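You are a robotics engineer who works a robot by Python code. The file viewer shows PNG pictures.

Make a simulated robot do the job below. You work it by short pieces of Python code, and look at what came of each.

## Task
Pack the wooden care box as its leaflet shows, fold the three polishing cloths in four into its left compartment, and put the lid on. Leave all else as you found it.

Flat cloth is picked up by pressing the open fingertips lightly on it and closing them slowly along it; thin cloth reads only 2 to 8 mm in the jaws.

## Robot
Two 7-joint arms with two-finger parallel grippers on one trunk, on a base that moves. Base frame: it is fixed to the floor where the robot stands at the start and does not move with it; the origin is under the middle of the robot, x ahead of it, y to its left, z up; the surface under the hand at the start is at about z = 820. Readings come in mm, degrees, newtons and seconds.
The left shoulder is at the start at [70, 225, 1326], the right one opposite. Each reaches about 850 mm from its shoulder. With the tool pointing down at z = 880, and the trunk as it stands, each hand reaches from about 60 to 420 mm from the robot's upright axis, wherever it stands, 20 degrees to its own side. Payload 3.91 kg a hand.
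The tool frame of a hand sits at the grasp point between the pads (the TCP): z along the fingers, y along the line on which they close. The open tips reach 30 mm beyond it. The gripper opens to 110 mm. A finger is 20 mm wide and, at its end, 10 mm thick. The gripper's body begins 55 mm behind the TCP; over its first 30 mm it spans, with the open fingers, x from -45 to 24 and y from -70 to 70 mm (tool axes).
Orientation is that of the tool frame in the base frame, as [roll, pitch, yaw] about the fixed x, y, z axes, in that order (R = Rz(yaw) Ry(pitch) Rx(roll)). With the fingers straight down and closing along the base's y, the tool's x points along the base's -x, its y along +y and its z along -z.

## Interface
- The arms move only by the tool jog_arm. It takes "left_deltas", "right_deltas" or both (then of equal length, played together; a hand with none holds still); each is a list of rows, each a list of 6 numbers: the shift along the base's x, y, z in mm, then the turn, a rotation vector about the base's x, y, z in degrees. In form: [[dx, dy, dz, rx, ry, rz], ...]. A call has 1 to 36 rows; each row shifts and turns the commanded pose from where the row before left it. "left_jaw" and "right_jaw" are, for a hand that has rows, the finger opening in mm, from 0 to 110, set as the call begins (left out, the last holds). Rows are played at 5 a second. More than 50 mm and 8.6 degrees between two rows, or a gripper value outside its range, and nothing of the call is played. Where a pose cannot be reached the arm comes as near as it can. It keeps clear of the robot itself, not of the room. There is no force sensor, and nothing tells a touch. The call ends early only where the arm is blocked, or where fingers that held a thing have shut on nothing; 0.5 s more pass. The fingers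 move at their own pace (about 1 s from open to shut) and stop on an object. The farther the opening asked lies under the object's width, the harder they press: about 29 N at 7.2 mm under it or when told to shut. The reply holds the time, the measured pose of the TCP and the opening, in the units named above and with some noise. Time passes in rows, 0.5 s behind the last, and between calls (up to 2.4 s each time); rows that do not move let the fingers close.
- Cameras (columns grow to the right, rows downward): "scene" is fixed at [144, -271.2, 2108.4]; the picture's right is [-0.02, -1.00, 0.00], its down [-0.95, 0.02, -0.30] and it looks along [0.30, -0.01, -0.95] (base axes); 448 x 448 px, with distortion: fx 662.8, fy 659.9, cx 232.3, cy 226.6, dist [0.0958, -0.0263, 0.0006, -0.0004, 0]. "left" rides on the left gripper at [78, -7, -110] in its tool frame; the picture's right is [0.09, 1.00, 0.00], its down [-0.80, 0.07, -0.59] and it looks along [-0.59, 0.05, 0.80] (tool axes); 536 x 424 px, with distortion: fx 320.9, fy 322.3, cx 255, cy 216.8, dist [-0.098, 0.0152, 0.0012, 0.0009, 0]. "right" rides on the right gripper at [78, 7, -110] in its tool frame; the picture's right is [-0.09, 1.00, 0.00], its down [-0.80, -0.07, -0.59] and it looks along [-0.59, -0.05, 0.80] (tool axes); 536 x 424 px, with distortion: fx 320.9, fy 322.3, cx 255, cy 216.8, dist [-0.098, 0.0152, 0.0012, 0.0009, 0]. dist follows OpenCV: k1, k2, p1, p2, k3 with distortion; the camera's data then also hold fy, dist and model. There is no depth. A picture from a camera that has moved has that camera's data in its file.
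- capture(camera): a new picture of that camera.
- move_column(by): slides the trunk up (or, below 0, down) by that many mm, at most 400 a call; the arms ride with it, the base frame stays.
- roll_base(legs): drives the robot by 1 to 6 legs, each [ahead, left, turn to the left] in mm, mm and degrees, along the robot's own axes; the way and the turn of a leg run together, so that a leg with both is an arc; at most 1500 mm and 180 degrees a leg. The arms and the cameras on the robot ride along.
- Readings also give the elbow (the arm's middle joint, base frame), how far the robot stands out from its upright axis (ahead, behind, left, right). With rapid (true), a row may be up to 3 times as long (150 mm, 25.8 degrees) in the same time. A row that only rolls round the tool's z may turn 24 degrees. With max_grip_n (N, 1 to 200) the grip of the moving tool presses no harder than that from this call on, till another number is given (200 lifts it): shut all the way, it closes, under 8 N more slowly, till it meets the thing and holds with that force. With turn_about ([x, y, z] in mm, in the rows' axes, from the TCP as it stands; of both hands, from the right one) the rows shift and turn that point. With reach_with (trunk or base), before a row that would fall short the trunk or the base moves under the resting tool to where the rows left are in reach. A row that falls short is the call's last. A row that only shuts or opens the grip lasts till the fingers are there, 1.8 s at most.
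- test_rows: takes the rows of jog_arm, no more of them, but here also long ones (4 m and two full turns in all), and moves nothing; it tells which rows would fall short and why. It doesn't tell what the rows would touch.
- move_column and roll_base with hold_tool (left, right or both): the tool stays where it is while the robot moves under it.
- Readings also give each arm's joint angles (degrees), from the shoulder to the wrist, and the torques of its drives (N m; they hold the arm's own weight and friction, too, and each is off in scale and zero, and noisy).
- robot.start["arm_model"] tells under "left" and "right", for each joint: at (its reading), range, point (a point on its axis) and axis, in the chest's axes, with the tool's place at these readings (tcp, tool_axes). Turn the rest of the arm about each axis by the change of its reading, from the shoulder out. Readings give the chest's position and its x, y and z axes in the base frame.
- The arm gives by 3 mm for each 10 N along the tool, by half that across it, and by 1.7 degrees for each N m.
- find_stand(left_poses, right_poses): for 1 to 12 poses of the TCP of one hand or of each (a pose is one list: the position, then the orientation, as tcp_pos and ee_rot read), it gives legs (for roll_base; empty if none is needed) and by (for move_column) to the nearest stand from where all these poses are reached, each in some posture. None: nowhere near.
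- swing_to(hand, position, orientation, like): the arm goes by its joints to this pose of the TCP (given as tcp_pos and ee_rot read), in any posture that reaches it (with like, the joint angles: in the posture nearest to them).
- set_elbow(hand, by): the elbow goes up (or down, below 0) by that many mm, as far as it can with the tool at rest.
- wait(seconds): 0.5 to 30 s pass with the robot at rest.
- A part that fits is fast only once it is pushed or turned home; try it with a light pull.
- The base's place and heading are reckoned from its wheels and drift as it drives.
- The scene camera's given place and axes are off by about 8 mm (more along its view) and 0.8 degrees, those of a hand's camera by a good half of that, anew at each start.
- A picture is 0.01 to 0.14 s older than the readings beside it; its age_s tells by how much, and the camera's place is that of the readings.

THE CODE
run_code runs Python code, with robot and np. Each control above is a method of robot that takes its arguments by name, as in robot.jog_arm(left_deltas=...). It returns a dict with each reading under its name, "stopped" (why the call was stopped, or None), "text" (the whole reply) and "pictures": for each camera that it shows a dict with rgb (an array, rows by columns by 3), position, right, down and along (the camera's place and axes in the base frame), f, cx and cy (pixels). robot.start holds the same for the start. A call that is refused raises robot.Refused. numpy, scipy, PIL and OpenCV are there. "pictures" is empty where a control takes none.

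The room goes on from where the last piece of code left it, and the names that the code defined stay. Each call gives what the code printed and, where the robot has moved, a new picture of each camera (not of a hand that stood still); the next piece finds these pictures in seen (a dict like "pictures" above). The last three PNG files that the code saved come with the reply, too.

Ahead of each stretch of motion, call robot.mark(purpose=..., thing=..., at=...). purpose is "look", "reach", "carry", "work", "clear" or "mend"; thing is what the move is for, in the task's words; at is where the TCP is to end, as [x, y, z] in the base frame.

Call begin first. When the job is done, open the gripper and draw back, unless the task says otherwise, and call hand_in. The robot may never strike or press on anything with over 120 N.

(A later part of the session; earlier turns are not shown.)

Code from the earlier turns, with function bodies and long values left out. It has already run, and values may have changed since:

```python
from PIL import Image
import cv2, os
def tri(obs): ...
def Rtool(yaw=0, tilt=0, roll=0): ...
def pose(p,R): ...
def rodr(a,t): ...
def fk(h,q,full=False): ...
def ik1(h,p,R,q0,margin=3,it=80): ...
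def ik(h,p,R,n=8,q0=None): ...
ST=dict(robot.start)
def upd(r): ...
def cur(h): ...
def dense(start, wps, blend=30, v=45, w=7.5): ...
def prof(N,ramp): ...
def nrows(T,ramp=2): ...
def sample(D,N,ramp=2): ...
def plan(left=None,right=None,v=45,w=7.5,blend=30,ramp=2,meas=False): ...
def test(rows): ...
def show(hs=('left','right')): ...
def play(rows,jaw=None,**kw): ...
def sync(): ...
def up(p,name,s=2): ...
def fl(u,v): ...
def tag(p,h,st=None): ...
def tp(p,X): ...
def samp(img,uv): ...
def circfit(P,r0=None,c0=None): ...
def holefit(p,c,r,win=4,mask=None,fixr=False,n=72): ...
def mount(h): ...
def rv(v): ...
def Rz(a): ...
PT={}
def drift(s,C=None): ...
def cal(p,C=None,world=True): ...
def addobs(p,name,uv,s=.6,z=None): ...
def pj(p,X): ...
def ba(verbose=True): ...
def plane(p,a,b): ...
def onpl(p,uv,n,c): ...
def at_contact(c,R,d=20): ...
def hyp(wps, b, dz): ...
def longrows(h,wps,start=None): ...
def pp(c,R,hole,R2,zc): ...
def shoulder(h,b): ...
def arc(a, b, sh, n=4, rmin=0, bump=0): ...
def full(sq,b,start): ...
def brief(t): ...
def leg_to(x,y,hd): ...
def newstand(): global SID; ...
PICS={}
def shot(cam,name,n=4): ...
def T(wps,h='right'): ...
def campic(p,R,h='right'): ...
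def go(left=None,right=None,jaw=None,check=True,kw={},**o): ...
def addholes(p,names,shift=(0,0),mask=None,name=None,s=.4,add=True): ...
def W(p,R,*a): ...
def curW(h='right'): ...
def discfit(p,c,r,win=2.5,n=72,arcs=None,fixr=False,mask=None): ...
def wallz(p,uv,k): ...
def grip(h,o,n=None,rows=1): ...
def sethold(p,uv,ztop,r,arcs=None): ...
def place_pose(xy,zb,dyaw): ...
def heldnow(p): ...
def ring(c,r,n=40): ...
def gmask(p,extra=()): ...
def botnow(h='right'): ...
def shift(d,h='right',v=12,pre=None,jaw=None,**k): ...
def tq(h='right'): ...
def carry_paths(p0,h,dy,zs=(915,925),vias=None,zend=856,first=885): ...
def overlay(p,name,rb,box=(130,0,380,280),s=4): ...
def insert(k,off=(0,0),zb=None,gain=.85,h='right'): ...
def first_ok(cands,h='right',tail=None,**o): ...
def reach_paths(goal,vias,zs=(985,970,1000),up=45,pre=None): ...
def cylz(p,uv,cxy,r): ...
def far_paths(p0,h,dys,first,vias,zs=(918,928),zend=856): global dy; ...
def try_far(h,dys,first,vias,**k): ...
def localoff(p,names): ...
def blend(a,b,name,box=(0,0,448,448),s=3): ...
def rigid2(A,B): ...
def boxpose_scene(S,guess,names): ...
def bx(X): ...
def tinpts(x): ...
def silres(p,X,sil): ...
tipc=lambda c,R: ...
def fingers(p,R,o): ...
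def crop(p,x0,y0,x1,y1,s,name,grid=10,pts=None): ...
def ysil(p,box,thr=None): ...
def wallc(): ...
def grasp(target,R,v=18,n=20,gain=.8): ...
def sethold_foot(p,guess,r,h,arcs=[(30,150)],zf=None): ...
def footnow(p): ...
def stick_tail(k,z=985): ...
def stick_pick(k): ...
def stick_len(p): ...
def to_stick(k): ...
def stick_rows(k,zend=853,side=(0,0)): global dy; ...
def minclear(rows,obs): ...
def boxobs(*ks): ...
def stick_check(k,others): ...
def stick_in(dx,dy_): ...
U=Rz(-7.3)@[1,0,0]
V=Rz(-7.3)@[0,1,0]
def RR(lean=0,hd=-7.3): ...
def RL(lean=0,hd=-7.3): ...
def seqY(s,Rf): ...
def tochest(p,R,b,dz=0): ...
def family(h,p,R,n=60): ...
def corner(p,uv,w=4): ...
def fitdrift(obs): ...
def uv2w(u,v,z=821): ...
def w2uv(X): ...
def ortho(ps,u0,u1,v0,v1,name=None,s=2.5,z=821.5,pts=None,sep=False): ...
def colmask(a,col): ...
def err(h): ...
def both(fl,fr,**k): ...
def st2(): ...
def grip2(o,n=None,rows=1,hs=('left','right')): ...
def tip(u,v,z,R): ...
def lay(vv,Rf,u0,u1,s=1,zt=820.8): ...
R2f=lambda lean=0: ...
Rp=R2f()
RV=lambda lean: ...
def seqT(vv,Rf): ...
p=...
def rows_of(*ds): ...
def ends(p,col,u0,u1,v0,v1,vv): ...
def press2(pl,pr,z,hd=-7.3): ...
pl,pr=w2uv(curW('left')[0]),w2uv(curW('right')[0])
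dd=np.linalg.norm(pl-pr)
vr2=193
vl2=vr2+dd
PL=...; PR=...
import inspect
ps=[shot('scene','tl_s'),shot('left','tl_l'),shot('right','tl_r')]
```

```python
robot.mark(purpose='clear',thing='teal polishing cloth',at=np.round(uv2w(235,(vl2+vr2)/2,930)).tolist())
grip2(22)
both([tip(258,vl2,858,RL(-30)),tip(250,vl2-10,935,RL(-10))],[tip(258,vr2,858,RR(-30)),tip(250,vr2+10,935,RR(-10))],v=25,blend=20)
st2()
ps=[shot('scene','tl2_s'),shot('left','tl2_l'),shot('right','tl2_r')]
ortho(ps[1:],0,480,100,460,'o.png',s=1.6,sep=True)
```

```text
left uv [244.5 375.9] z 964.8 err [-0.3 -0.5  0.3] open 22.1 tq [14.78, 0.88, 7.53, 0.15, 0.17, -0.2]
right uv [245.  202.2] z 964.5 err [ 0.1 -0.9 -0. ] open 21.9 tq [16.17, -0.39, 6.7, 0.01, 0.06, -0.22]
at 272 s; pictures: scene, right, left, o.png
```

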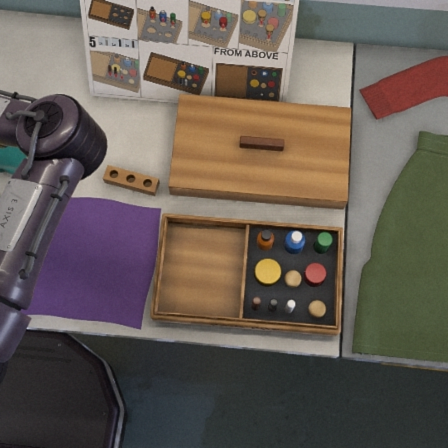

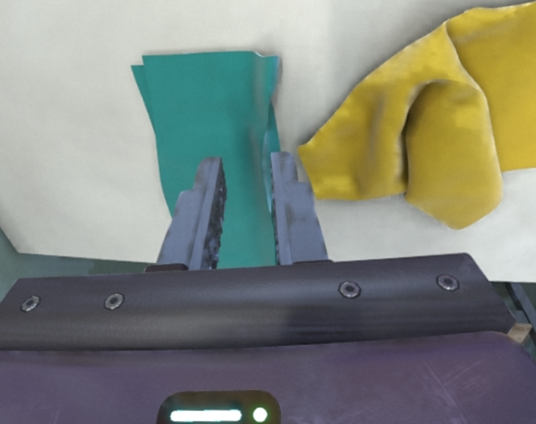

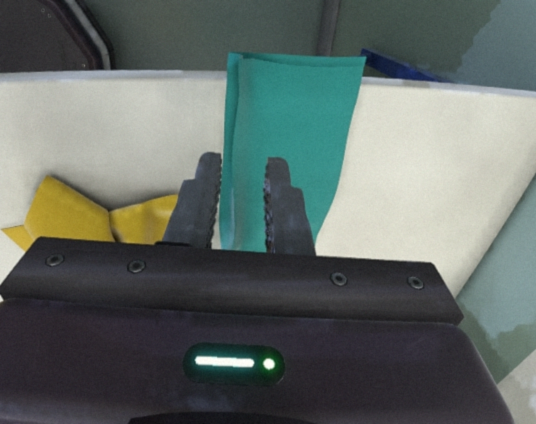

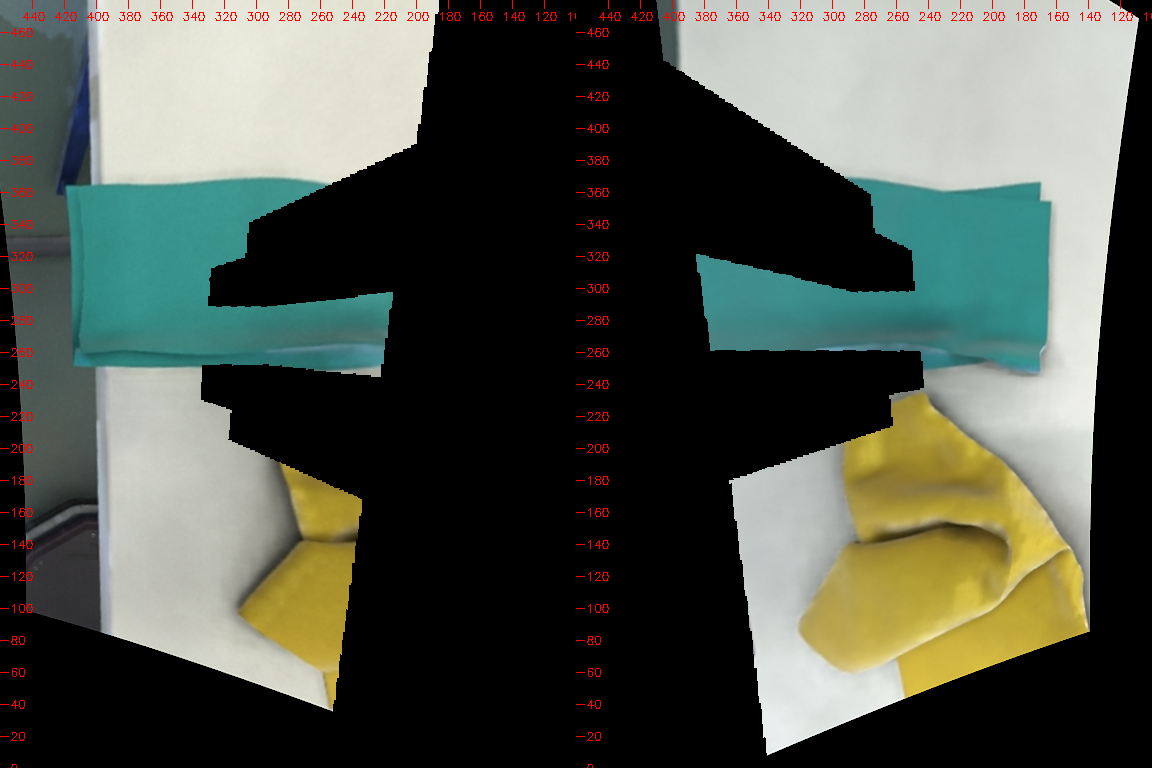

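```python
ortho([PICS['tl_l'],PICS['tl2_l']],220,400,370,440,'o.png',s=6,z=820.8,sep=True)
a=Image.fromarray(PICS['tl2_l']['rgb']).crop((200,30,400,130)).resize((1200,600),Image.BICUBIC);a.save('a.png')
b=Image.fromarray(PICS['tl_l']['rgb']).crop((220,70,400,170)).resize((1080,600),Image.BICUBIC);b.save('b.png')
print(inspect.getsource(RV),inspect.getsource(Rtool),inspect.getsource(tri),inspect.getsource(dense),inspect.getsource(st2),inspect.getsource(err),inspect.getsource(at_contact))
print(ST)
```

```text
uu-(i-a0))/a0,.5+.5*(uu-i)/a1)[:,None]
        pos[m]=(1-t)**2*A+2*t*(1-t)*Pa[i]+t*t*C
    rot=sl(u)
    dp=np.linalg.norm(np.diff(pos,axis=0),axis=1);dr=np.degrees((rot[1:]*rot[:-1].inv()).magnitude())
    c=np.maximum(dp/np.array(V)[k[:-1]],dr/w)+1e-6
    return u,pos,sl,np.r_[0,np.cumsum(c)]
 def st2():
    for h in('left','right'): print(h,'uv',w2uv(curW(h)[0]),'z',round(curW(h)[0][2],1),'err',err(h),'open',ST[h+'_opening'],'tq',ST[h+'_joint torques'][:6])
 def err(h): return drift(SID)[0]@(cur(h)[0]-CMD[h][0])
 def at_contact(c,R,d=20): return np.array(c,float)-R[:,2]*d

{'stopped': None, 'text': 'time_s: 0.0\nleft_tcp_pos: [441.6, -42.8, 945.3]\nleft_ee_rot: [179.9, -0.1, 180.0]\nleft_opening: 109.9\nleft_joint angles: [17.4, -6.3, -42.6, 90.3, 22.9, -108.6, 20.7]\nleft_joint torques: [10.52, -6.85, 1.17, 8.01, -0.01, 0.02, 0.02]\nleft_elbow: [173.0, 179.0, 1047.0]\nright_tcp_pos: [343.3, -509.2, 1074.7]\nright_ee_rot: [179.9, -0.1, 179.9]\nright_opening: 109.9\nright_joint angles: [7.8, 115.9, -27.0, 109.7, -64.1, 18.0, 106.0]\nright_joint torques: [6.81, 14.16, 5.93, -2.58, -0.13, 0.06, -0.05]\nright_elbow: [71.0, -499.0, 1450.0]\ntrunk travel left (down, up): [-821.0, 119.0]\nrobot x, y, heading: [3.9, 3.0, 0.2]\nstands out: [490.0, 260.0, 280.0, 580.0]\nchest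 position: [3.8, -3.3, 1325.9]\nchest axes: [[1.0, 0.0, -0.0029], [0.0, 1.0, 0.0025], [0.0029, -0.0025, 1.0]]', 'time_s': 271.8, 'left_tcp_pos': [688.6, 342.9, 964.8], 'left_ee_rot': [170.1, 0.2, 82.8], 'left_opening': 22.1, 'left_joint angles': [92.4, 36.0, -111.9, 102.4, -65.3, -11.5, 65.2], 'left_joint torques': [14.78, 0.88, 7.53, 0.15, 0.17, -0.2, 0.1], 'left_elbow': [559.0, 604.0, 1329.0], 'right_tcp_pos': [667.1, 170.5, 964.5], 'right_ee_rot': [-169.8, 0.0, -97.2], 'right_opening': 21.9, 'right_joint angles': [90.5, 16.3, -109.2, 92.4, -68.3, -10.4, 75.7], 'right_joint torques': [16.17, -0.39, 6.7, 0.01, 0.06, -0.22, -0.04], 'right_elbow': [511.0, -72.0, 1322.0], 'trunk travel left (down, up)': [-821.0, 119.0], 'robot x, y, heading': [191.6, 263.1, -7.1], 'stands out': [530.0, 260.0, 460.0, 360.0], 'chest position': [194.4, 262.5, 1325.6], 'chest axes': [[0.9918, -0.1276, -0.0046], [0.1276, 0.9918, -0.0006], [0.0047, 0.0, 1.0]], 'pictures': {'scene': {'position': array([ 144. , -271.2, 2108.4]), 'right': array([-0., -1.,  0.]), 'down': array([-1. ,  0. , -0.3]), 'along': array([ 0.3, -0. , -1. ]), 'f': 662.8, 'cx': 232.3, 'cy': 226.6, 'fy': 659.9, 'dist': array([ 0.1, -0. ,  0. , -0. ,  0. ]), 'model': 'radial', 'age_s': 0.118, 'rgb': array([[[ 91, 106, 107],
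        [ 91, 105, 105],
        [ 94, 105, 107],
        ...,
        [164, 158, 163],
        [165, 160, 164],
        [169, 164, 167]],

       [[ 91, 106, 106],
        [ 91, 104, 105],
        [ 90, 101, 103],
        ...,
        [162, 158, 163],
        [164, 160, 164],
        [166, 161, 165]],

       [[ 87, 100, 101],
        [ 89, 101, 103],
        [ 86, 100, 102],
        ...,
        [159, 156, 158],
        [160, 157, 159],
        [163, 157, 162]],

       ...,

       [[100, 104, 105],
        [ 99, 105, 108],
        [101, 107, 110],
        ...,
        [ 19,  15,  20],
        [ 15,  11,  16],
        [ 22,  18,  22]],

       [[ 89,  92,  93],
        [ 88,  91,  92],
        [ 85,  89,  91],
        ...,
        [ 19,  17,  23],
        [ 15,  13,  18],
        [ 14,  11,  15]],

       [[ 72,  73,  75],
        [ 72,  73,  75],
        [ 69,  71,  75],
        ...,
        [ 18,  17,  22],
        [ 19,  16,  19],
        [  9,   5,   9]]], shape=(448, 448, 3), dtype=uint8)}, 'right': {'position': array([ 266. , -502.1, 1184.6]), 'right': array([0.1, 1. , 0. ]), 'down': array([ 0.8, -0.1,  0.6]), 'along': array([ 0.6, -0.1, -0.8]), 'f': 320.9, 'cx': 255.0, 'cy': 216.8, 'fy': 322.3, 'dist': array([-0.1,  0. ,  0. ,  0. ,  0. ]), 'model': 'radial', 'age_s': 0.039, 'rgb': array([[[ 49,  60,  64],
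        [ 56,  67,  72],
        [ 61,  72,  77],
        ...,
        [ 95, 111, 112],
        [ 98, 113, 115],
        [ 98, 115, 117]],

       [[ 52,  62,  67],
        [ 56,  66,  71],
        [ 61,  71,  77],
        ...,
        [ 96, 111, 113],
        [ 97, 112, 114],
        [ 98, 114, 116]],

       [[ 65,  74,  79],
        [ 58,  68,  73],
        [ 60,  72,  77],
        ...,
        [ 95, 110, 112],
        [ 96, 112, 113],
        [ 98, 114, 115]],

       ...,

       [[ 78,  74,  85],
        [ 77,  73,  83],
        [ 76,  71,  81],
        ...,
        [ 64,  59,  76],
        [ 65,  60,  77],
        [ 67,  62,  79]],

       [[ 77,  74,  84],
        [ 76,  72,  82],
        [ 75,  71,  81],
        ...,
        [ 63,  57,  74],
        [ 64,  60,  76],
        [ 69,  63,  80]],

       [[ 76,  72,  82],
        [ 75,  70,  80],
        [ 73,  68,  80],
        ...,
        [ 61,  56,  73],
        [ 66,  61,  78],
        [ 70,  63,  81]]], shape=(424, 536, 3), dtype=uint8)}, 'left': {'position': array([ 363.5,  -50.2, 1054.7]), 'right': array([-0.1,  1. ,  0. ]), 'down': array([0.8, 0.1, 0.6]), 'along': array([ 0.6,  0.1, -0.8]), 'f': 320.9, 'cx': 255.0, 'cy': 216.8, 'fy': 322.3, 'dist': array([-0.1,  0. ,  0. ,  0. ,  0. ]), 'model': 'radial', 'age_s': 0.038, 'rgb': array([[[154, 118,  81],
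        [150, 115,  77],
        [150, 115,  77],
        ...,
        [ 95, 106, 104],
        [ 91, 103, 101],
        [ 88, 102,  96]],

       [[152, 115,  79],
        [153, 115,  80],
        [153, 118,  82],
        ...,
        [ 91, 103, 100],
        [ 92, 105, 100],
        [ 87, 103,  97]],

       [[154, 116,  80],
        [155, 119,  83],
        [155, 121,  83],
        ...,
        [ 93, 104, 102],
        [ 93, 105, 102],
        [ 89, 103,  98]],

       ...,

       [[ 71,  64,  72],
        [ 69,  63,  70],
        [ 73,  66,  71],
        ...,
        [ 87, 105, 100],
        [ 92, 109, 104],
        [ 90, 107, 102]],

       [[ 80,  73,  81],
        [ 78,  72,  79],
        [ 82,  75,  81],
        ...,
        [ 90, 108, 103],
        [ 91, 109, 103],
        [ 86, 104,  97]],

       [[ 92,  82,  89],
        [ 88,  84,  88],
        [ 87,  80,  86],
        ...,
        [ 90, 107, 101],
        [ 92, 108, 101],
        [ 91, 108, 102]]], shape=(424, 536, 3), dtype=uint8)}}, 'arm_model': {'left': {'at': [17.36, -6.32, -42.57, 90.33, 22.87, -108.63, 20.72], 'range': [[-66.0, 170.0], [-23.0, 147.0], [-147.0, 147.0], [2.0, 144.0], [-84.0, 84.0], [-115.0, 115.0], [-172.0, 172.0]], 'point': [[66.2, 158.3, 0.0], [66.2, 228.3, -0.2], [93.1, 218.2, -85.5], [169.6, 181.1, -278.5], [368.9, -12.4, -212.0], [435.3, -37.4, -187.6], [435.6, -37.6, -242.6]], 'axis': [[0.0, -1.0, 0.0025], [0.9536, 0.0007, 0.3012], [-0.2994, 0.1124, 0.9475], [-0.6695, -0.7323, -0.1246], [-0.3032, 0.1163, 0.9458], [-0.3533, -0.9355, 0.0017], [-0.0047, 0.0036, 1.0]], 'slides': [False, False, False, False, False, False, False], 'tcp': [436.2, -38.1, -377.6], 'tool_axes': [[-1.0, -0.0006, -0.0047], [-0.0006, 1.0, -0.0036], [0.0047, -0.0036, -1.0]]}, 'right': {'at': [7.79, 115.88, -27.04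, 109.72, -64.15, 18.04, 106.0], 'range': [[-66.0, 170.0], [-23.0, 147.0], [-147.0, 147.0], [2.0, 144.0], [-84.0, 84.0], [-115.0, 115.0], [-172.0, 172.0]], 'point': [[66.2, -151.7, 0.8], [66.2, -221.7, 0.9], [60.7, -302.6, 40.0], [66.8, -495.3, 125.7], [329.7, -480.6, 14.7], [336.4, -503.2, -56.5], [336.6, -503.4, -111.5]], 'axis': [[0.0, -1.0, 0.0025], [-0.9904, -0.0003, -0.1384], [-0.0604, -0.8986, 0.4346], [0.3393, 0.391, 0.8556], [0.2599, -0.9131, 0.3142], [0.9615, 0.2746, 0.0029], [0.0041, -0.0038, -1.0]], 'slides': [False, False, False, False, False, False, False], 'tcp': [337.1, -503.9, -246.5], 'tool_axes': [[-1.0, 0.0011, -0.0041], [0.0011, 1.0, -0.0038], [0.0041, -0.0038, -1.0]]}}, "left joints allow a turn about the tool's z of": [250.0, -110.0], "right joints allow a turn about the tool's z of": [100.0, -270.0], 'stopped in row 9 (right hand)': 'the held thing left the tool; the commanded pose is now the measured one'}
at 272 s; pictures: o.png, a.png, b.png
```

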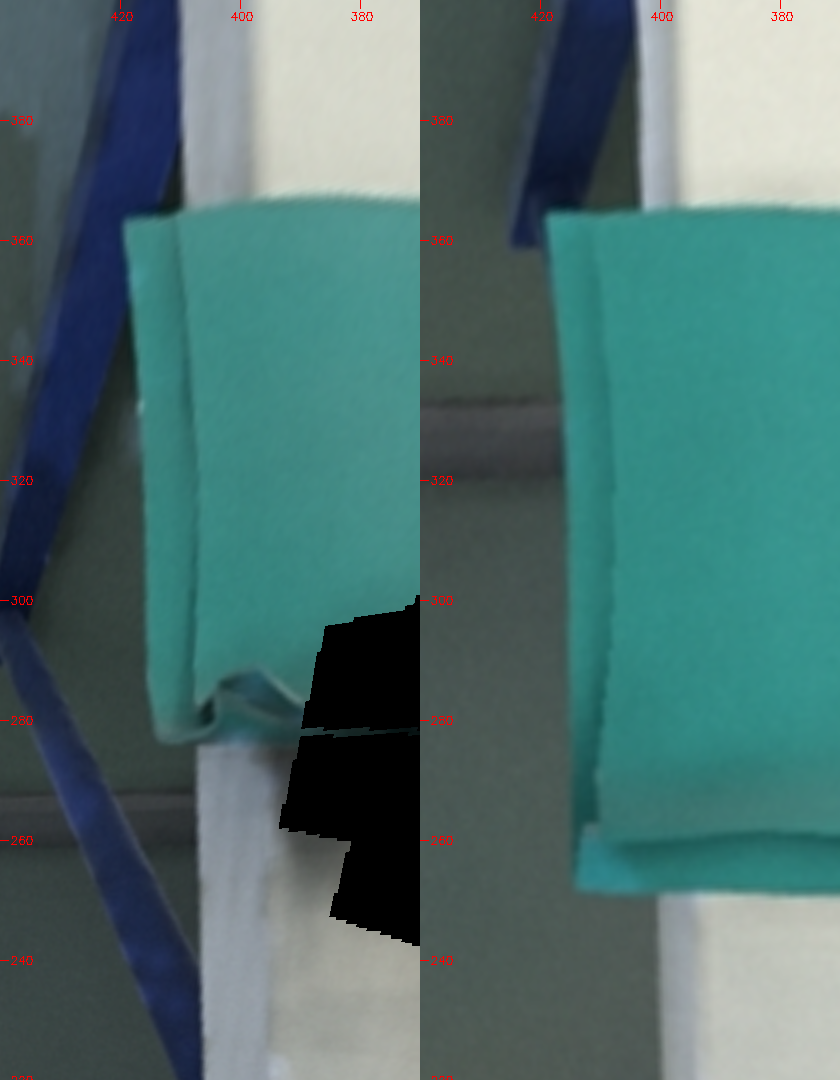

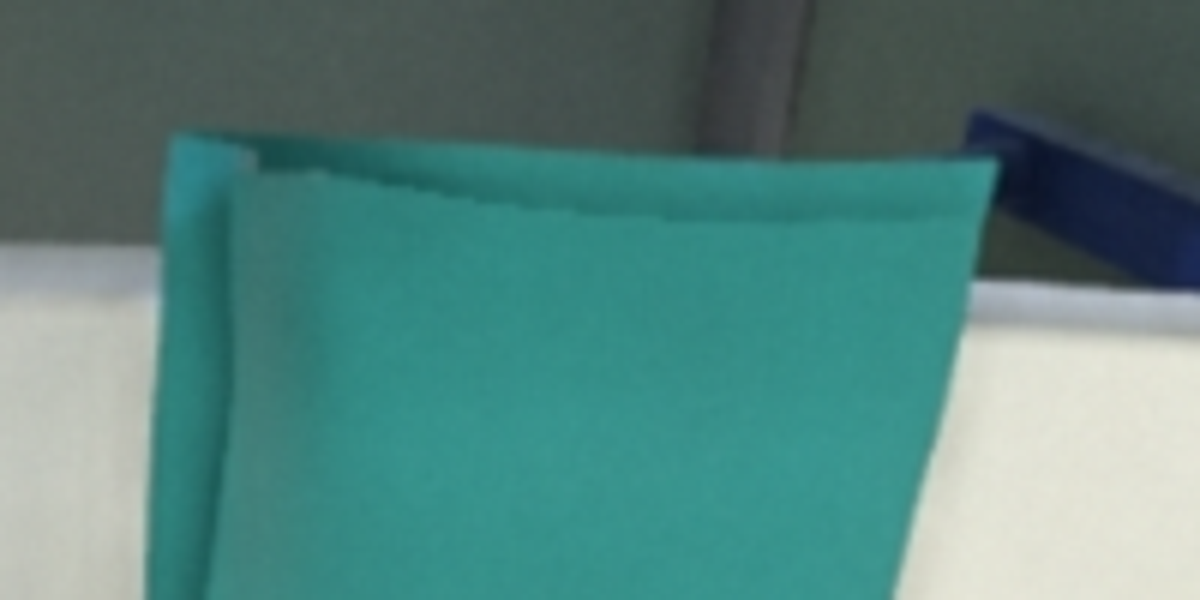

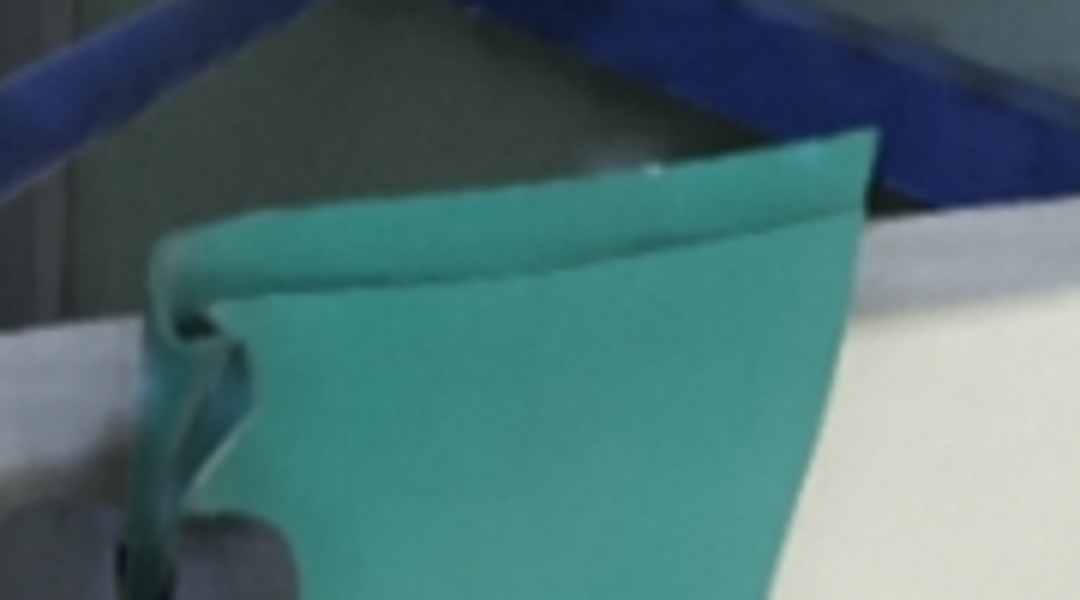

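```python
def RS(phi,hd=-7.3,flip=False):
    # closes along v; phi>0: the hand leans to the left (+v); camera on the near side
    return rv(Rz(hd)@[-1,0,0]*phi)@Rtool(hd,0,0 if flip else 180)
R=RS(50);print(np.round(R[:,2]@V,2),np.round(R[:,0]@U,2))
uc=306
def tipa(u,v,z,R,back): return W(uv2w(u,v,z)-R[:,2]*(30+back),R)
Lw=[tipa(uc,391,829,RS(48),75)+(45,30),tipa(uc,391,829,RS(48),32)+(25,5)]
Rw=[W(uv2w(190,60,1030),Rtool(-7.3-45,0,180)),W(uv2w(140,-30,1040),Rp)]
rows=plan(Lw,Rw);print(len(rows['left']),test(rows))
flip=[tip(uc,391,829,RS(48)),tip(uc,355,880,RS(35)),tip(uc,295,912,RS(0)),tip(uc,235,875,RS(-30)),tip(uc,184,840,RS(-40))]
print(robot.test_rows(left_deltas=longrows('left',[w[:2] for w in Lw]+flip),right_deltas=longrows('right',[w[:2] for w in Rw]+[Rw[-1]]*5))['text'])
```

```text
-0.77 1.0
17 every row is in reach
left hand would fall short: row 6, 7 (row 6: the arm would meet the robot's body; short by 33.0 mm and 11.0 degrees; no clear posture reaches the last pose from here; it does with the base 0.0 mm ahead and -300.0 to the left; with reach_with the robot looks for a place from which the rows are in reach)
at 272 s; pictures: scene
```

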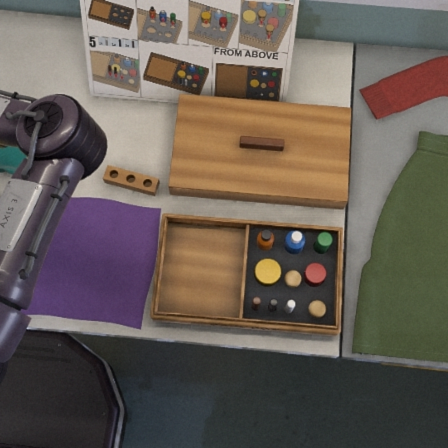

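```python
def RS(phi,hd=-7.3,near=True): return rv(Rz(hd)@[-1,0,0]*phi)@Rtool(hd,0,0 if near else 180)
for near in (True,False):
  for le in (-20,-30,-40):
    for rp in ((140,-30,1040),(90,-200,1080)):
        Lw=[tipa(uc,391,829,RS(48,near=near),75),tipa(uc,391,829,RS(48,near=near),32)]
        fl=[tip(uc,391,829,RS(48,near=near)),tip(uc,355,880,RS(35,near=near)),tip(uc,295,912,RS(0,near=near)),tip(uc,235,875,RS(le*.7,near=near)),tip(uc,184,840,RS(le,near=near))]
        Rw=[W(uv2w(190,60,1030),Rtool(-7.3-45,0,180)),W(uv2w(*rp),Rp)]
        t=robot.test_rows(left_deltas=longrows('left',Lw+fl),right_deltas=longrows('right',Rw+[Rw[-1]]*5))['text']
        print(near,le,rp,t[:230])
```

```text
True -20 (140, -30, 1040) left hand would fall short: row 7 (row 7: the arm would meet the robot's body; short by 44.0 mm and 4.0 degrees; no clear posture reaches the last pose from here; it does with the base 0.0 mm ahead and -100.0 to the left and the t
True -20 (90, -200, 1080) left hand would fall short: row 7 (row 7: the arm would meet the robot's body; short by 44.0 mm and 4.0 degrees; no clear posture reaches the last pose from here; it does with the base 0.0 mm ahead and -100.0 to the left and the t
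True -30 (140, -30, 1040) left hand would fall short: row 6, 7 (row 6: joint 5 at its end (1 is at the shoulder); short by 18.0 mm and 5.0 degrees; no clear posture reaches the last pose from here; it does with the base 0.0 mm ahead and -200.0 to the left 
True -30 (90, -200, 1080) left hand would fall short: row 6, 7 (row 6: joint 5 at its end (1 is at the shoulder); short by 18.0 mm and 5.0 degrees; no clear posture reaches the last pose from here; it does with the base 0.0 mm ahead and -200.0 to the left 
True -40 (140, -30, 1040) left hand would fall short: row 6, 7 (row 6: joint 5 at its end (1 is at the shoulder); short by 30.0 mm and 10.0 degrees; no clear posture reaches the last pose from here; it does with the base 0.0 mm ahead and -300.0 to the left
True -40 (90, -200, 1080) left hand would fall short: row 6, 7 (row 6: joint 5 at its end (1 is at the shoulder); short by 30.0 mm and 10.0 degrees; no clear posture reaches the last pose from here; it does with the base 0.0 mm ahead and -300.0 to the left
False -20 (140, -30, 1040) left hand would fall short: row 7 (row 7: joint 2 at its end (1 is at the shoulder); short by 66.0 mm and 6.0 degrees; no clear posture reaches the last pose from here; it does with the base 0.0 mm ahead and -100.0 to the left and
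False -20 (90, -200, 1080) left hand would fall short: row 7 (row 7: joint 2 at its end (1 is at the shoulder); short by 66.0 mm and 6.0 degrees; no clear posture reaches the last pose from here; it does with the base 0.0 mm ahead and -100.0 to the left and
False -30 (140, -30, 1040) left hand would fall short: row 6, 7 (row 6: joint 2 at its end (1 is at the shoulder); short by 18.0 mm and 5.0 degrees; no clear posture reaches the last pose from here; it does with the base 0.0 mm ahead and -200.0 to the left 
False -30 (90, -200, 1080) left hand would fall short: row 6, 7 (row 6: joint 2 at its end (1 is at the shoulder); short by 18.0 mm and 5.0 degrees; no clear posture reaches the last pose from here; it does with the base 0.0 mm ahead and -200.0 to the left 
False -40 (140, -30, 1040) left hand would fall short: row 6, 7 (row 6: the arm can't take that pose from this posture; short by 30.0 mm and 10.0 degrees; no clear posture reaches the last pose from here; it does with the base 0.0 mm ahead and -300.0 to the
False -40 (90, -200, 1080) left hand would fall short: row 6, 7 (row 6: the arm can't take that pose from this posture; short by 30.0 mm and 10.0 degrees; no clear posture reaches the last pose from here; it does with the base 0.0 mm ahead and -300.0 to the
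at 272 s; pictures: scene
```

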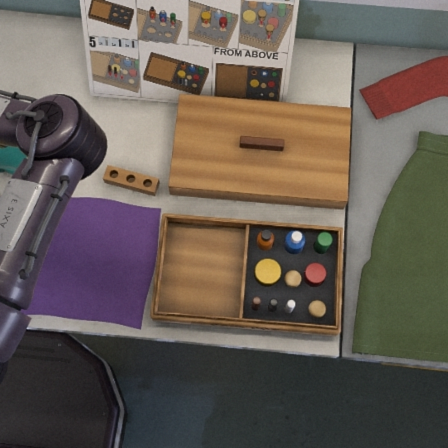

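```python
b0=np.array(ST['robot x, y, heading'])
def stand(du,dv,dh=0): 
    p=np.r_[b0[:2],0]+du*U+dv*V;return (p[0],p[1],b0[2]+dh)
def ok(t): return 'every row' in t
def Lflip(le,near=True,ve=184):
    return [tipa(uc,391,829,RS(48,near=near),75),tipa(uc,391,829,RS(48,near=near),32),tip(uc,391,829,RS(48,near=near)),tip(uc,355,880,RS(35,near=near)),tip(uc,295,912,RS(0,near=near)),tip(uc,235,875,RS(le*.7,near=near)),tip(uc,ve,840,RS(le,near=near))]
Rpark=[W(uv2w(190,60,1030),Rtool(-7.3-45,0,180)),W(uv2w(140,-100,1060),Rp)]
for dz in (0,-100):
  for du in (0,60,120):
    for dv in (0,-80,-160):
        res=[]
        for le in (-25,-35):
            L=hyp(Lflip(le),stand(du,dv),dz)
            t=robot.test_rows(left_deltas=longrows('left',L),right_deltas=longrows('right',Rpark+[Rpark[-1]]*5))['text']
            res.append('ok' if ok(t) else t[28:110])
        print(dz,du,dv,res)
```

```text
0 0 0 ["row 6, 7 (row 6: the arm would meet the robot's body; short by 10.0 mm and 2.0 deg", 'row 6, 7 (row 6: joint 5 at its end (1 is at the shoulder); short by 24.0 mm and 7']
0 0 -80 ["row 7 (row 7: the arm would meet the robot's body; short by 33.0 mm and 4.0 degree", "row 7 (row 7: the arm would meet the robot's body; short by 59.0 mm and 9.0 degree"]
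0 0 -160 ['ok', 'row 7 (row 7: joint 5 at its end (1 is at the shoulder); short by 21.0 mm and 3.0 ']
0 60 0 ["row 7 (row 7: the arm would meet the robot's body; short by 48.0 mm and 6.0 degree", "row 6, 7 (row 6: the arm would meet the robot's body; short by 5.0 mm and 1.0 degr"]
0 60 -80 ['ok', 'row 7 (row 7: joint 5 at its end (1 is at the shoulder); short by 32.0 mm and 5.0 ']
0 60 -160 ['ok', 'ok']
0 120 0 ["row 7 (row 7: the arm would meet the robot's body; short by 31.0 mm and 4.0 degree", "row 7 (row 7: the arm would meet the robot's body; short by 60.0 mm and 9.0 degree"]
0 120 -80 ['ok', "row 7 (row 7: the arm would meet the robot's body; short by 20.0 mm and 3.0 degree"]
0 120 -160 ['ok', 'ok']
-100 0 0 ["row 7 (row 7: the arm would meet the robot's body; short by 63.0 mm and 7.0 degree", "row 6, 7 (row 6: the arm would meet the robot's body; short by 15.0 mm and 4.0 deg"]
-100 0 -80 ['row 7 (row 7: joint 2, 5 at its end (1 is at the shoulder); short by 11.0 mm and 1', 'row 7 (row 7: joint 2, 5 at its end (1 is at the shoulder); short by 43.0 mm and 7']
-100 0 -160 ['ok', 'ok']
-100 60 0 ["row 7 (row 7: the arm would meet the robot's body; short by 38.0 mm and 5.0 degree", 'row 7 (row 7: joint 5 at its end (1 is at the shoulder); short by 67.0 mm and 10.0']
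-100 60 -80 ['ok', "row 7 (row 7: the arm would meet the robot's body; short by 24.0 mm and 4.0 degree"]
-100 60 -160 ['ok', 'ok']
-100 120 0 ['row 6, 7 (row 6: joint 5, 7 at its end (1 is at the shoulder); short by 44.0 mm an', 'row 6, 7 (row 6: joint 5, 7 at its end (1 is at the shoulder); short by 55.0 mm an']
-100 120 -80 ['row 6, 7 (row 6: joint 5, 7 at its end (1 is at the shoulder); short by 9.0 mm and', 'row 6, 7 (row 6: joint 5, 7 at its end (1 is at the shoulder); short by 28.0 mm an']
-100 120 -160 ['row 7 (row 7: joint 5, 7 at its end (1 is at the shoulder); short by 21.0 mm and 2', 'row 7 (row 7: joint 5, 7 at its end (1 is at the shoulder); short by 57.0 mm and 9']
at 272 s; pictures: scene
```

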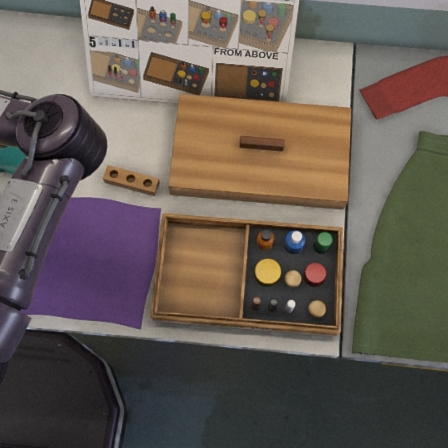

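```python
cc=w2uv(np.array([460,-245,830.]));print(cc,w2uv(bx(PT['rimBLin'])),w2uv(bx(PT['divF'])))
def Rpick():
    return [W(uv2w(190,60,1030),Rtool(-7.3-45,0,180)),W(uv2w(250,100,980),Rp),tip(uc,180,821,Rp),tip(uc,180,960,Rp),tip(240,-30,1020,RR(0,-7.3+45)),tip(130,-200,1020,RR(0)),tip(40,-235,1000,RR(0)),tip(40,-235,940,RR(0)),tip(90,-235,880,RR(18)),tip(130,-235,845,RR(30))]
Lpark=[W(uv2w(200,400,1030),RL(0))]
for dz in (0,-50):
  for du,dv in ((0,-160),(0,-200),(0,-240),(30,-160),(30,-200),(60,-160),(-30,-200),(-30,-240)):
        b=stand(du,dv);res=[]
        L=hyp(Lflip(-33),b,dz)
        t=robot.test_rows(left_deltas=longrows('left',L),right_deltas=longrows('right',Rpark+[Rpark[-1]]*5))['text'];res.append('ok' if ok(t) else t[28:110])
        Rr=Rpick();Rr=Rr[:1]+hyp(Rr[1:],b,dz)
        t=robot.test_rows(right_deltas=longrows('right',Rr),left_deltas=longrows('left',Lpark*len(Rr)))['text'];res.append('ok' if ok(t) else t[28:130])
        print(dz,du,dv,res)
```

```text
[  90.6 -235.4] [ 178.7 -148.5] [  -0.5 -315.6]
0 0 -160 ["row 7 (row 7: the arm would meet the robot's body; short by 15.0 mm and 2.0 degree", " row 3, 4, 5, 6, 7, 8, 9, 10 (row 3: the arm would meet the robot's body; short by 51.0 mm and 0.0 deg"]
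0 0 -200 ['ok', " row 3, 4, 5 (row 3: the arm would meet the robot's body; short by 85.0 mm and 0.0 degrees; another po"]
0 0 -240 ['row 1, 2, 3 (row 1: the arm is stretched; short by 27.0 mm and 8.0 degrees; anothe', " row 2, 3, 4, 5 (row 2: the arm would meet the robot's body; short by 12.0 mm and 2.0 degrees; another"]
0 30 -160 ['ok', ' row 3, 4, 7 (row 3: the arm would meet the other arm; short by 40.0 mm and 0.0 degrees; another postu']
0 30 -200 ['ok', ' row 3, 4, 5, 7, 8 (row 3: the arm would meet the other arm; short by 128.0 mm and 0.0 degrees; anothe']
0 60 -160 ['ok', " row 3, 4, 5, 7, 8 (row 3: the arm would meet the robot's body; short by 41.0 mm and 0.0 degrees; anot"]
0 -30 -200 ['row 1, 2, 3, 7 (row 1: the arm is stretched; short by 29.0 mm and 9.0 degrees; the', " row 3, 4, 5 (row 3: the arm would meet the robot's body; short by 109.0 mm and 0.0 degrees; another p"]
0 -30 -240 ['row 1, 2, 3 (row 1: the arm is stretched; short by 51.0 mm and 15.0 degrees; anoth', " row 3, 4, 5 (row 3: the arm would meet the robot's body; short by 148.0 mm and 0.0 degrees; another p"]
-50 0 -160 ['ok', " row 3, 4, 7, 8 (row 3: the arm would meet the robot's body; short by 28.0 mm and 0.0 degrees; another"]
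-50 0 -200 ['ok', " row 3, 4, 5, 7, 8 (row 3: the arm would meet the robot's body; short by 71.0 mm and 0.0 degrees; anot"]
-50 0 -240 ['row 1, 2 (row 1: the arm is stretched; short by 5.0 mm and 1.0 degrees; another po', " row 2, 3, 4, 5, 7, 8 (row 2: the arm would meet the robot's body; short by 12.0 mm and 2.0 degrees; a"]
-50 30 -160 ['ok', " row 3, 4, 7, 8 (row 3: the arm would meet the robot's body; short by 25.0 mm and 0.0 degrees; another"]
-50 30 -200 ['ok', " row 3, 4, 5, 7, 8 (row 3: the arm would meet the robot's body; short by 111.0 mm and 0.0 degrees; ano"]
-50 60 -160 ['ok', ' row 3, 4, 5, 7, 8 (row 3: the arm would meet the other arm; short by 47.0 mm and 0.0 degrees; another']
-50 -30 -200 ['row 1, 2 (row 1: the arm is stretched; short by 6.0 mm and 2.0 degrees; the last p', " row 3, 4, 5 (row 3: the arm would meet the robot's body; short by 95.0 mm and 0.0 degrees; another po"]
-50 -30 -240 ['row 1, 2, 3 (row 1: the arm is stretched; short by 31.0 mm and 9.0 degrees; anothe', " row 2, 3, 4, 5 (row 2: the arm would meet the robot's body; short by 12.0 mm and 2.0 degrees; another"]
at 272 s; pictures: scene
```

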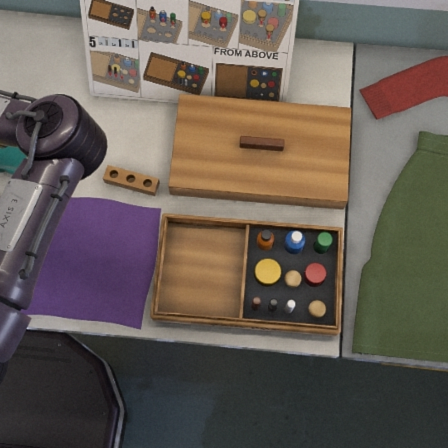

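```python
def Lx(near,uc=306,le=-35):
    r=lambda a:RS(a,near=near)
    return [tipa(uc,391,829,r(48),75),tipa(uc,391,829,r(48),32),tip(uc,391,829,r(48)),tip(uc,440,870,r(45)),tip(uc,488,918,r(30)),tip(uc,452,930,r(10)),tip(uc,418,922,r(-5)),tip(uc,368,880,r(-25)),tip(uc,322,840,r(le)),tip(uc,300,880,r(le)),tip(uc,400,930,r(20)),tipa(uc,391,832,r(52),60),tip(uc,391,832,r(52)),tip(uc,350,950,r(0))]
Rpark=[W(uv2w(150,-30,1040),RR(0))]
for near in (True,False):
    L=Lx(near)
    print(near,robot.test_rows(left_deltas=longrows('left',L),right_deltas=longrows('right',Rpark*len(L)))['text'][:300])
```

```text
True left hand would fall short: row 9, 10 (row 9: joint 5 at its end (1 is at the shoulder); short by 32.0 mm and 5.0 degrees; another posture of the arm reaches the last pose; with reach_with the robot looks for a place from which the rows are in reach)
False left hand would fall short: row 9, 10 (row 9: joint 3 at its end (1 is at the shoulder); short by 32.0 mm and 5.0 degrees; another posture of the arm reaches the last pose; with reach_with the robot looks for a place from which the rows are in reach)
at 272 s; pictures: scene
```

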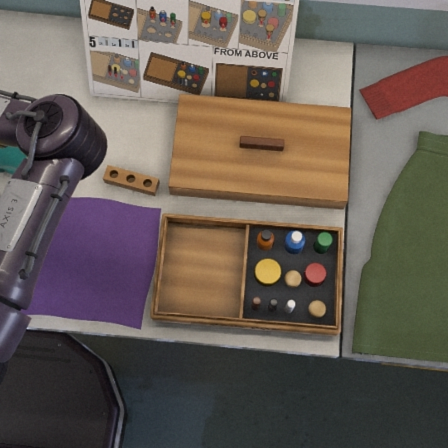

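```python
for near in (True,False):
    L=Lx(near,le=-27)
    print(near,robot.test_rows(left_deltas=longrows('left',L),right_deltas=longrows('right',Rpark*len(L)))['text'][:300])
L=Lx(True,le=-27)
assert ok(robot.test_rows(left_deltas=longrows('left',L),right_deltas=longrows('right',Rpark*len(L)))['text'])
uc=305
robot.mark(purpose='reach',thing='teal polishing cloth: overhanging end',at=np.round(uv2w(uc,413,849)).tolist())
go(left=[tipa(uc,391,829,RS(48),85)+(45,35),tipa(uc,391,829,RS(48),36)+(25,5)],right=Rpark,jaw={'left':50})
st2()
p=shot('left','sg_l');Image.fromarray(p['rgb']).resize((1072,848),Image.BICUBIC).save('a.png')
```

```text
True left hand would fall short: row 9, 10 (row 9: the arm would meet the robot's body; short by 9.0 mm and 0.0 degrees; another posture of the arm reaches the last pose; with reach_with the robot looks for a place from which the rows are in reach)
False left hand would fall short: row 9, 10 (row 9: the arm would meet the robot's body; short by 9.0 mm and 0.0 degrees; another posture of the arm reaches the last pose; with reach_with the robot looks for a place from which the rows are in reach)
Traceback (most recent call last):
  File "code121", line 5, in <module>
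    assert ok(robot.test_rows(left_deltas=longrows('left',L),right_deltas=longrows('right',Rpark*len(L)))['text'])
           ~~^^^^^^^^^^^^^^^^^^^^^^^^^^^^^^^^^^^^^^^^^^^^^^^^^^^^^^^^^^^^^^^^^^^^^^^^^^^^^^^^^^^^^^^^^^^^^^^^^^^^^
AssertionError
at 272 s; pictures: scene
```

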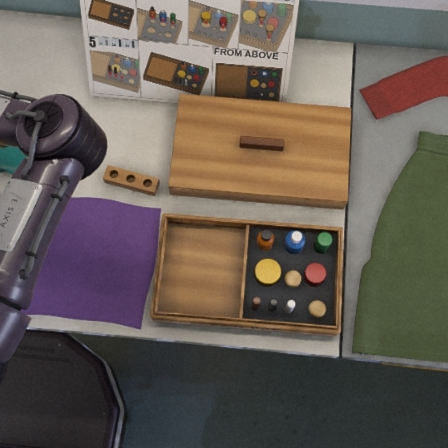

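```python
def RS(phi,hd=-7.3,near=True,pit=0): return rv(Rz(hd)@[-1,0,0]*phi)@rv(Rz(hd)@[0,-1,0]*pit)@Rtool(hd,0,0 if near else 180)
print(RS(0,pit=10)[:,2]@U)
def Lx(near,uc=305,le=-35,pit=0):
    r=lambda a:RS(a,near=near,pit=pit)
    return [tipa(uc,391,829,r(48),75),tipa(uc,391,829,r(48),32),tip(uc,391,829,r(48)),tip(uc,440,870,r(45)),tip(uc,488,918,r(30)),tip(uc,452,930,r(10)),tip(uc,418,922,r(-5)),tip(uc,368,880,r(le*.7)),tip(uc,320,840,r(le)),tip(uc,302,875,r(le*.8)),tip(uc,400,930,r(20)),tipa(uc,391,832,r(52),60),tip(uc,391,832,r(52)),tip(uc,350,950,r(0))]
for pit in (0,6,12):
  for le in (-20,-24,-28,-32):
    L=Lx(True,le=le,pit=pit)
    print(pit,le,robot.test_rows(left_deltas=longrows('left',L),right_deltas=longrows('right',Rpark*len(L)))['text'][:130])
```

```text
0.17364817766693033
0 -20 every row is in reach
0 -24 every row is in reach
0 -28 left hand would fall short: row 9 (row 9: the arm can't take that pose from this posture; short by 10.0 mm and 1.0 degrees; anothe
0 -32 left hand would fall short: row 9, 10 (row 9: joint 5 at its end (1 is at the shoulder); short by 22.0 mm and 3.0 degrees; another
6 -20 every row is in reach
6 -24 every row is in reach
6 -28 every row is in reach
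6 -32 left hand would fall short: row 9 (row 9: the arm would meet the robot's body; short by 4.0 mm and 1.0 degrees; another posture of
12 -20 every row is in reach
12 -24 every row is in reach
12 -28 every row is in reach
12 -32 every row is in reach
at 272 s; pictures: scene
```

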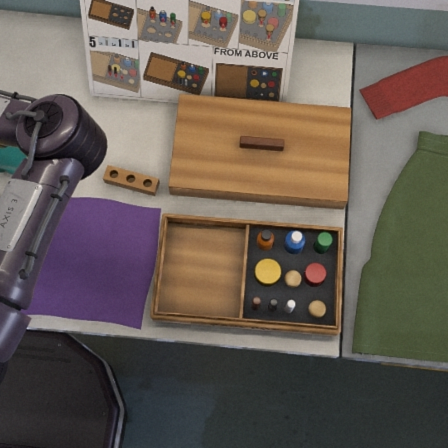

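```python
uc=305;rs=lambda a:RS(a,pit=5)
robot.mark(purpose='reach',thing='teal polishing cloth: overhanging end',at=np.round(uv2w(uc,413,849)).tolist())
go(left=[tipa(uc,391,829,rs(48),85)+(45,35),tipa(uc,391,829,rs(48),36)+(25,5)],right=Rpark,jaw={'left':50})
st2()
p=shot('left','sg_l');Image.fromarray(p['rgb']).resize((1072,848),Image.BICUBIC).save('a.png')
```

```text
left uv [299.4 439.6] z 873.7 err [ 0.2 -0.2  0.7] open 50.1 tq [15.24, 4.82, 7.5, 1.87, 0.55, 0.63]
right uv [150.5 -30.8] z 1040.1 err [ 0.4 -0.9  0.1] open 21.9 tq [11.62, -3.14, 6.25, -0.3, -0.2, 0.08]
at 276 s; pictures: scene, right, left, a.png
```

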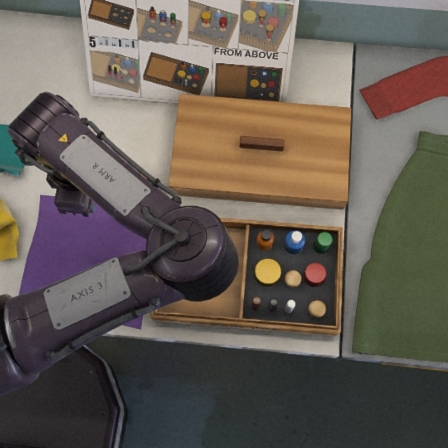

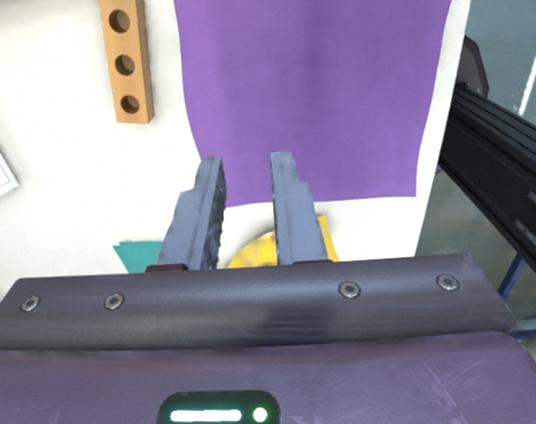

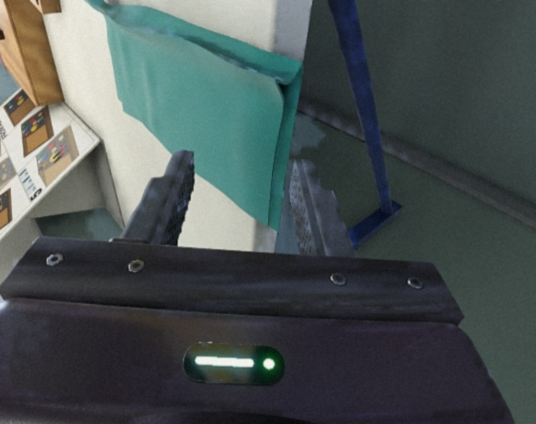

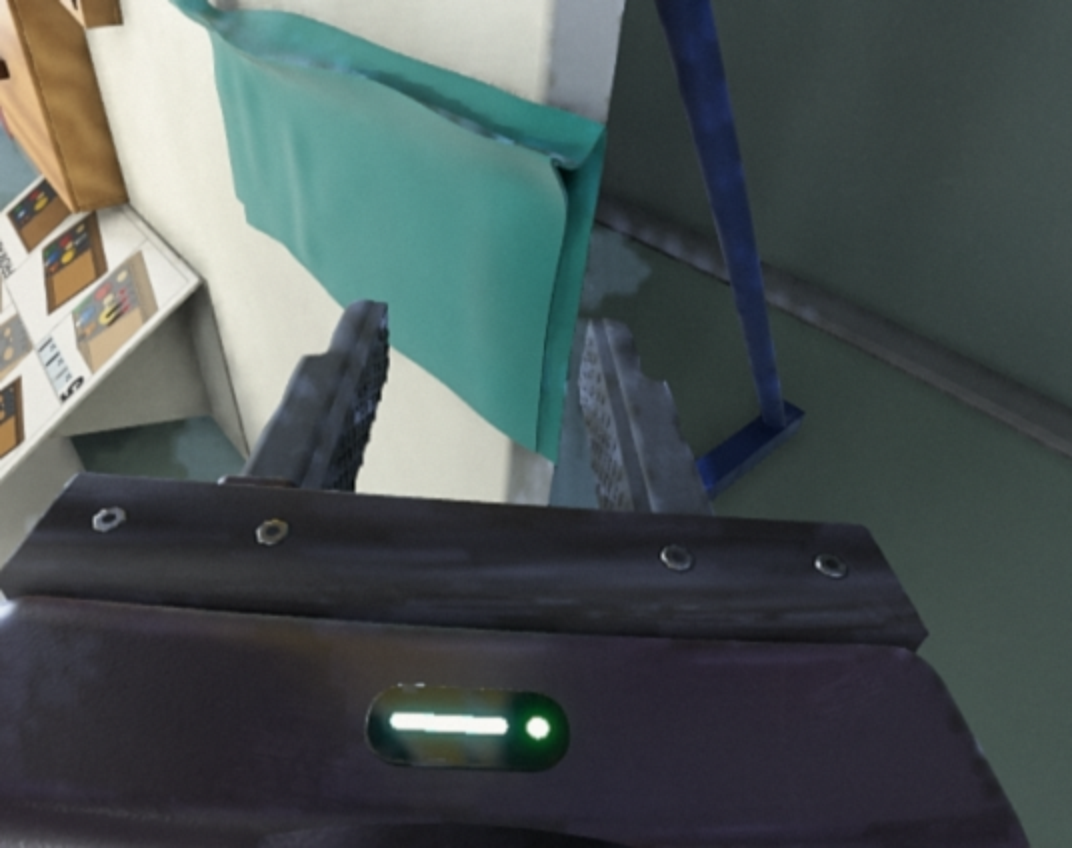

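```python
def overlay(p,pts,name,k=2,box=None):
    c=cal(p);im=np.array(Image.fromarray(p['rgb']).resize((p['rgb'].shape[1]*k,p['rgb'].shape[0]*k),Image.BICUBIC))
    for X,col in pts:
        q=pj(c,np.array(X,float).reshape(-1,3))
        for x,y in q: cv2.circle(im,(int((x+.5)*k),int((y+.5)*k)),2,col,-1)
    if box: im=im[box[1]*k:box[3]*k,box[0]*k:box[2]*k]
    Image.fromarray(im).save(name)
vE=lambda u:394+3*(u-240)/140
overlay(p,[([uv2w(u,vE(u),820.8) for u in range(200,440,10)],(255,0,0)),([uv2w(u,416,820.8) for u in range(250,370,10)],(255,255,0)),([uv2w(u,408.5,823) for u in range(250,370,10)],(255,0,255))],'a.png',4,(180,0,400,260))
```

```text
at 276 s; pictures: a.png
```

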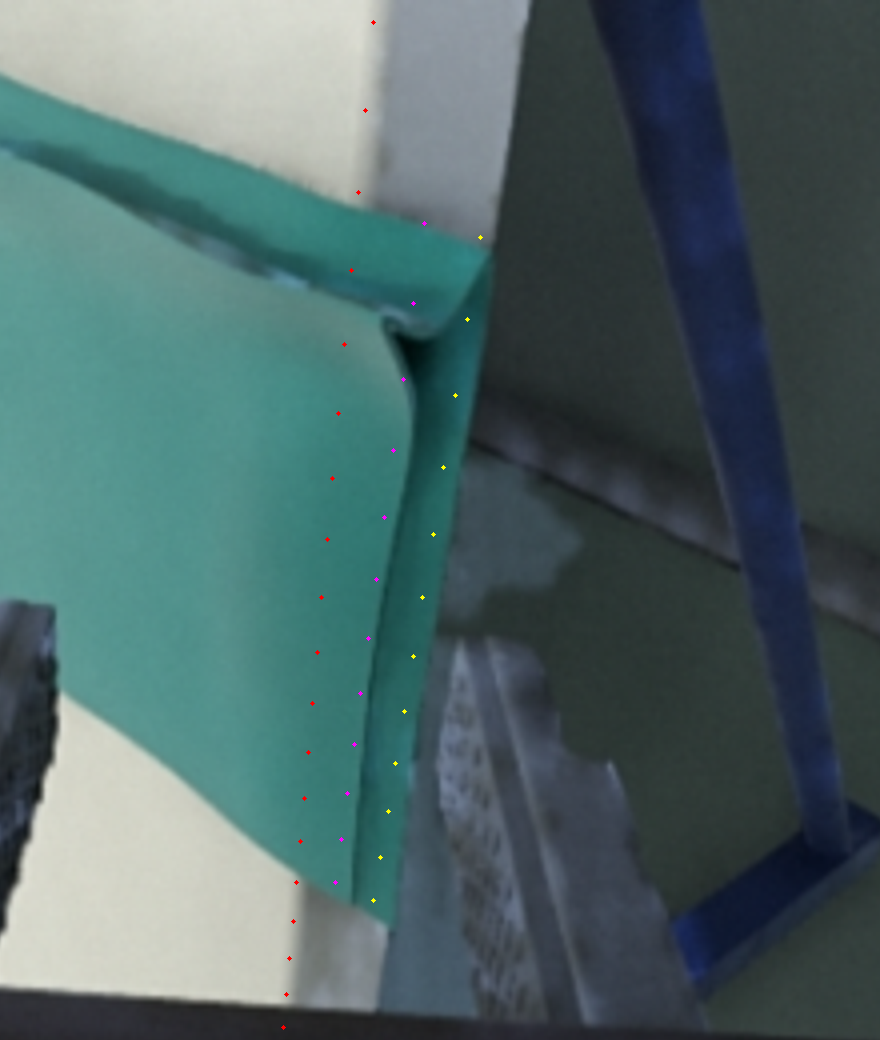

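```python
P=(392.2,830)
go(left=[tipa(uc,*P,rs(48),24)+(8,2),tip(uc,*P,rs(48))+(14,)],jaw={'left':66},ramp=1)
p0=shot('left','sg_l1')
robot.mark(purpose='reach',thing='teal polishing cloth: grip both layers',at=np.round(curW('left')[0]).tolist())
grip('left',0,7.8);print(ST['left_opening'])
grip('left',0,20);st2()
p=shot('left','sg_l2');Image.fromarray(np.hstack([p0['rgb'],p['rgb']])).resize((1608,636),Image.BICUBIC).save('a.png')
```

```text
3.0
left uv [301.9 414.1] z 850.3 err [-0.5 -0.2  0.3] open 2.8 tq [15.66, 4.26, 6.81, 1.83, 0.52, 0.76]
right uv [150.8 -31.5] z 1040.0 err [ 0.6 -1.6  0. ] open 21.9 tq [11.39, -2.86, 6.14, -0.37, -0.12, 0.06]
at 284 s; pictures: scene, left, a.png
```

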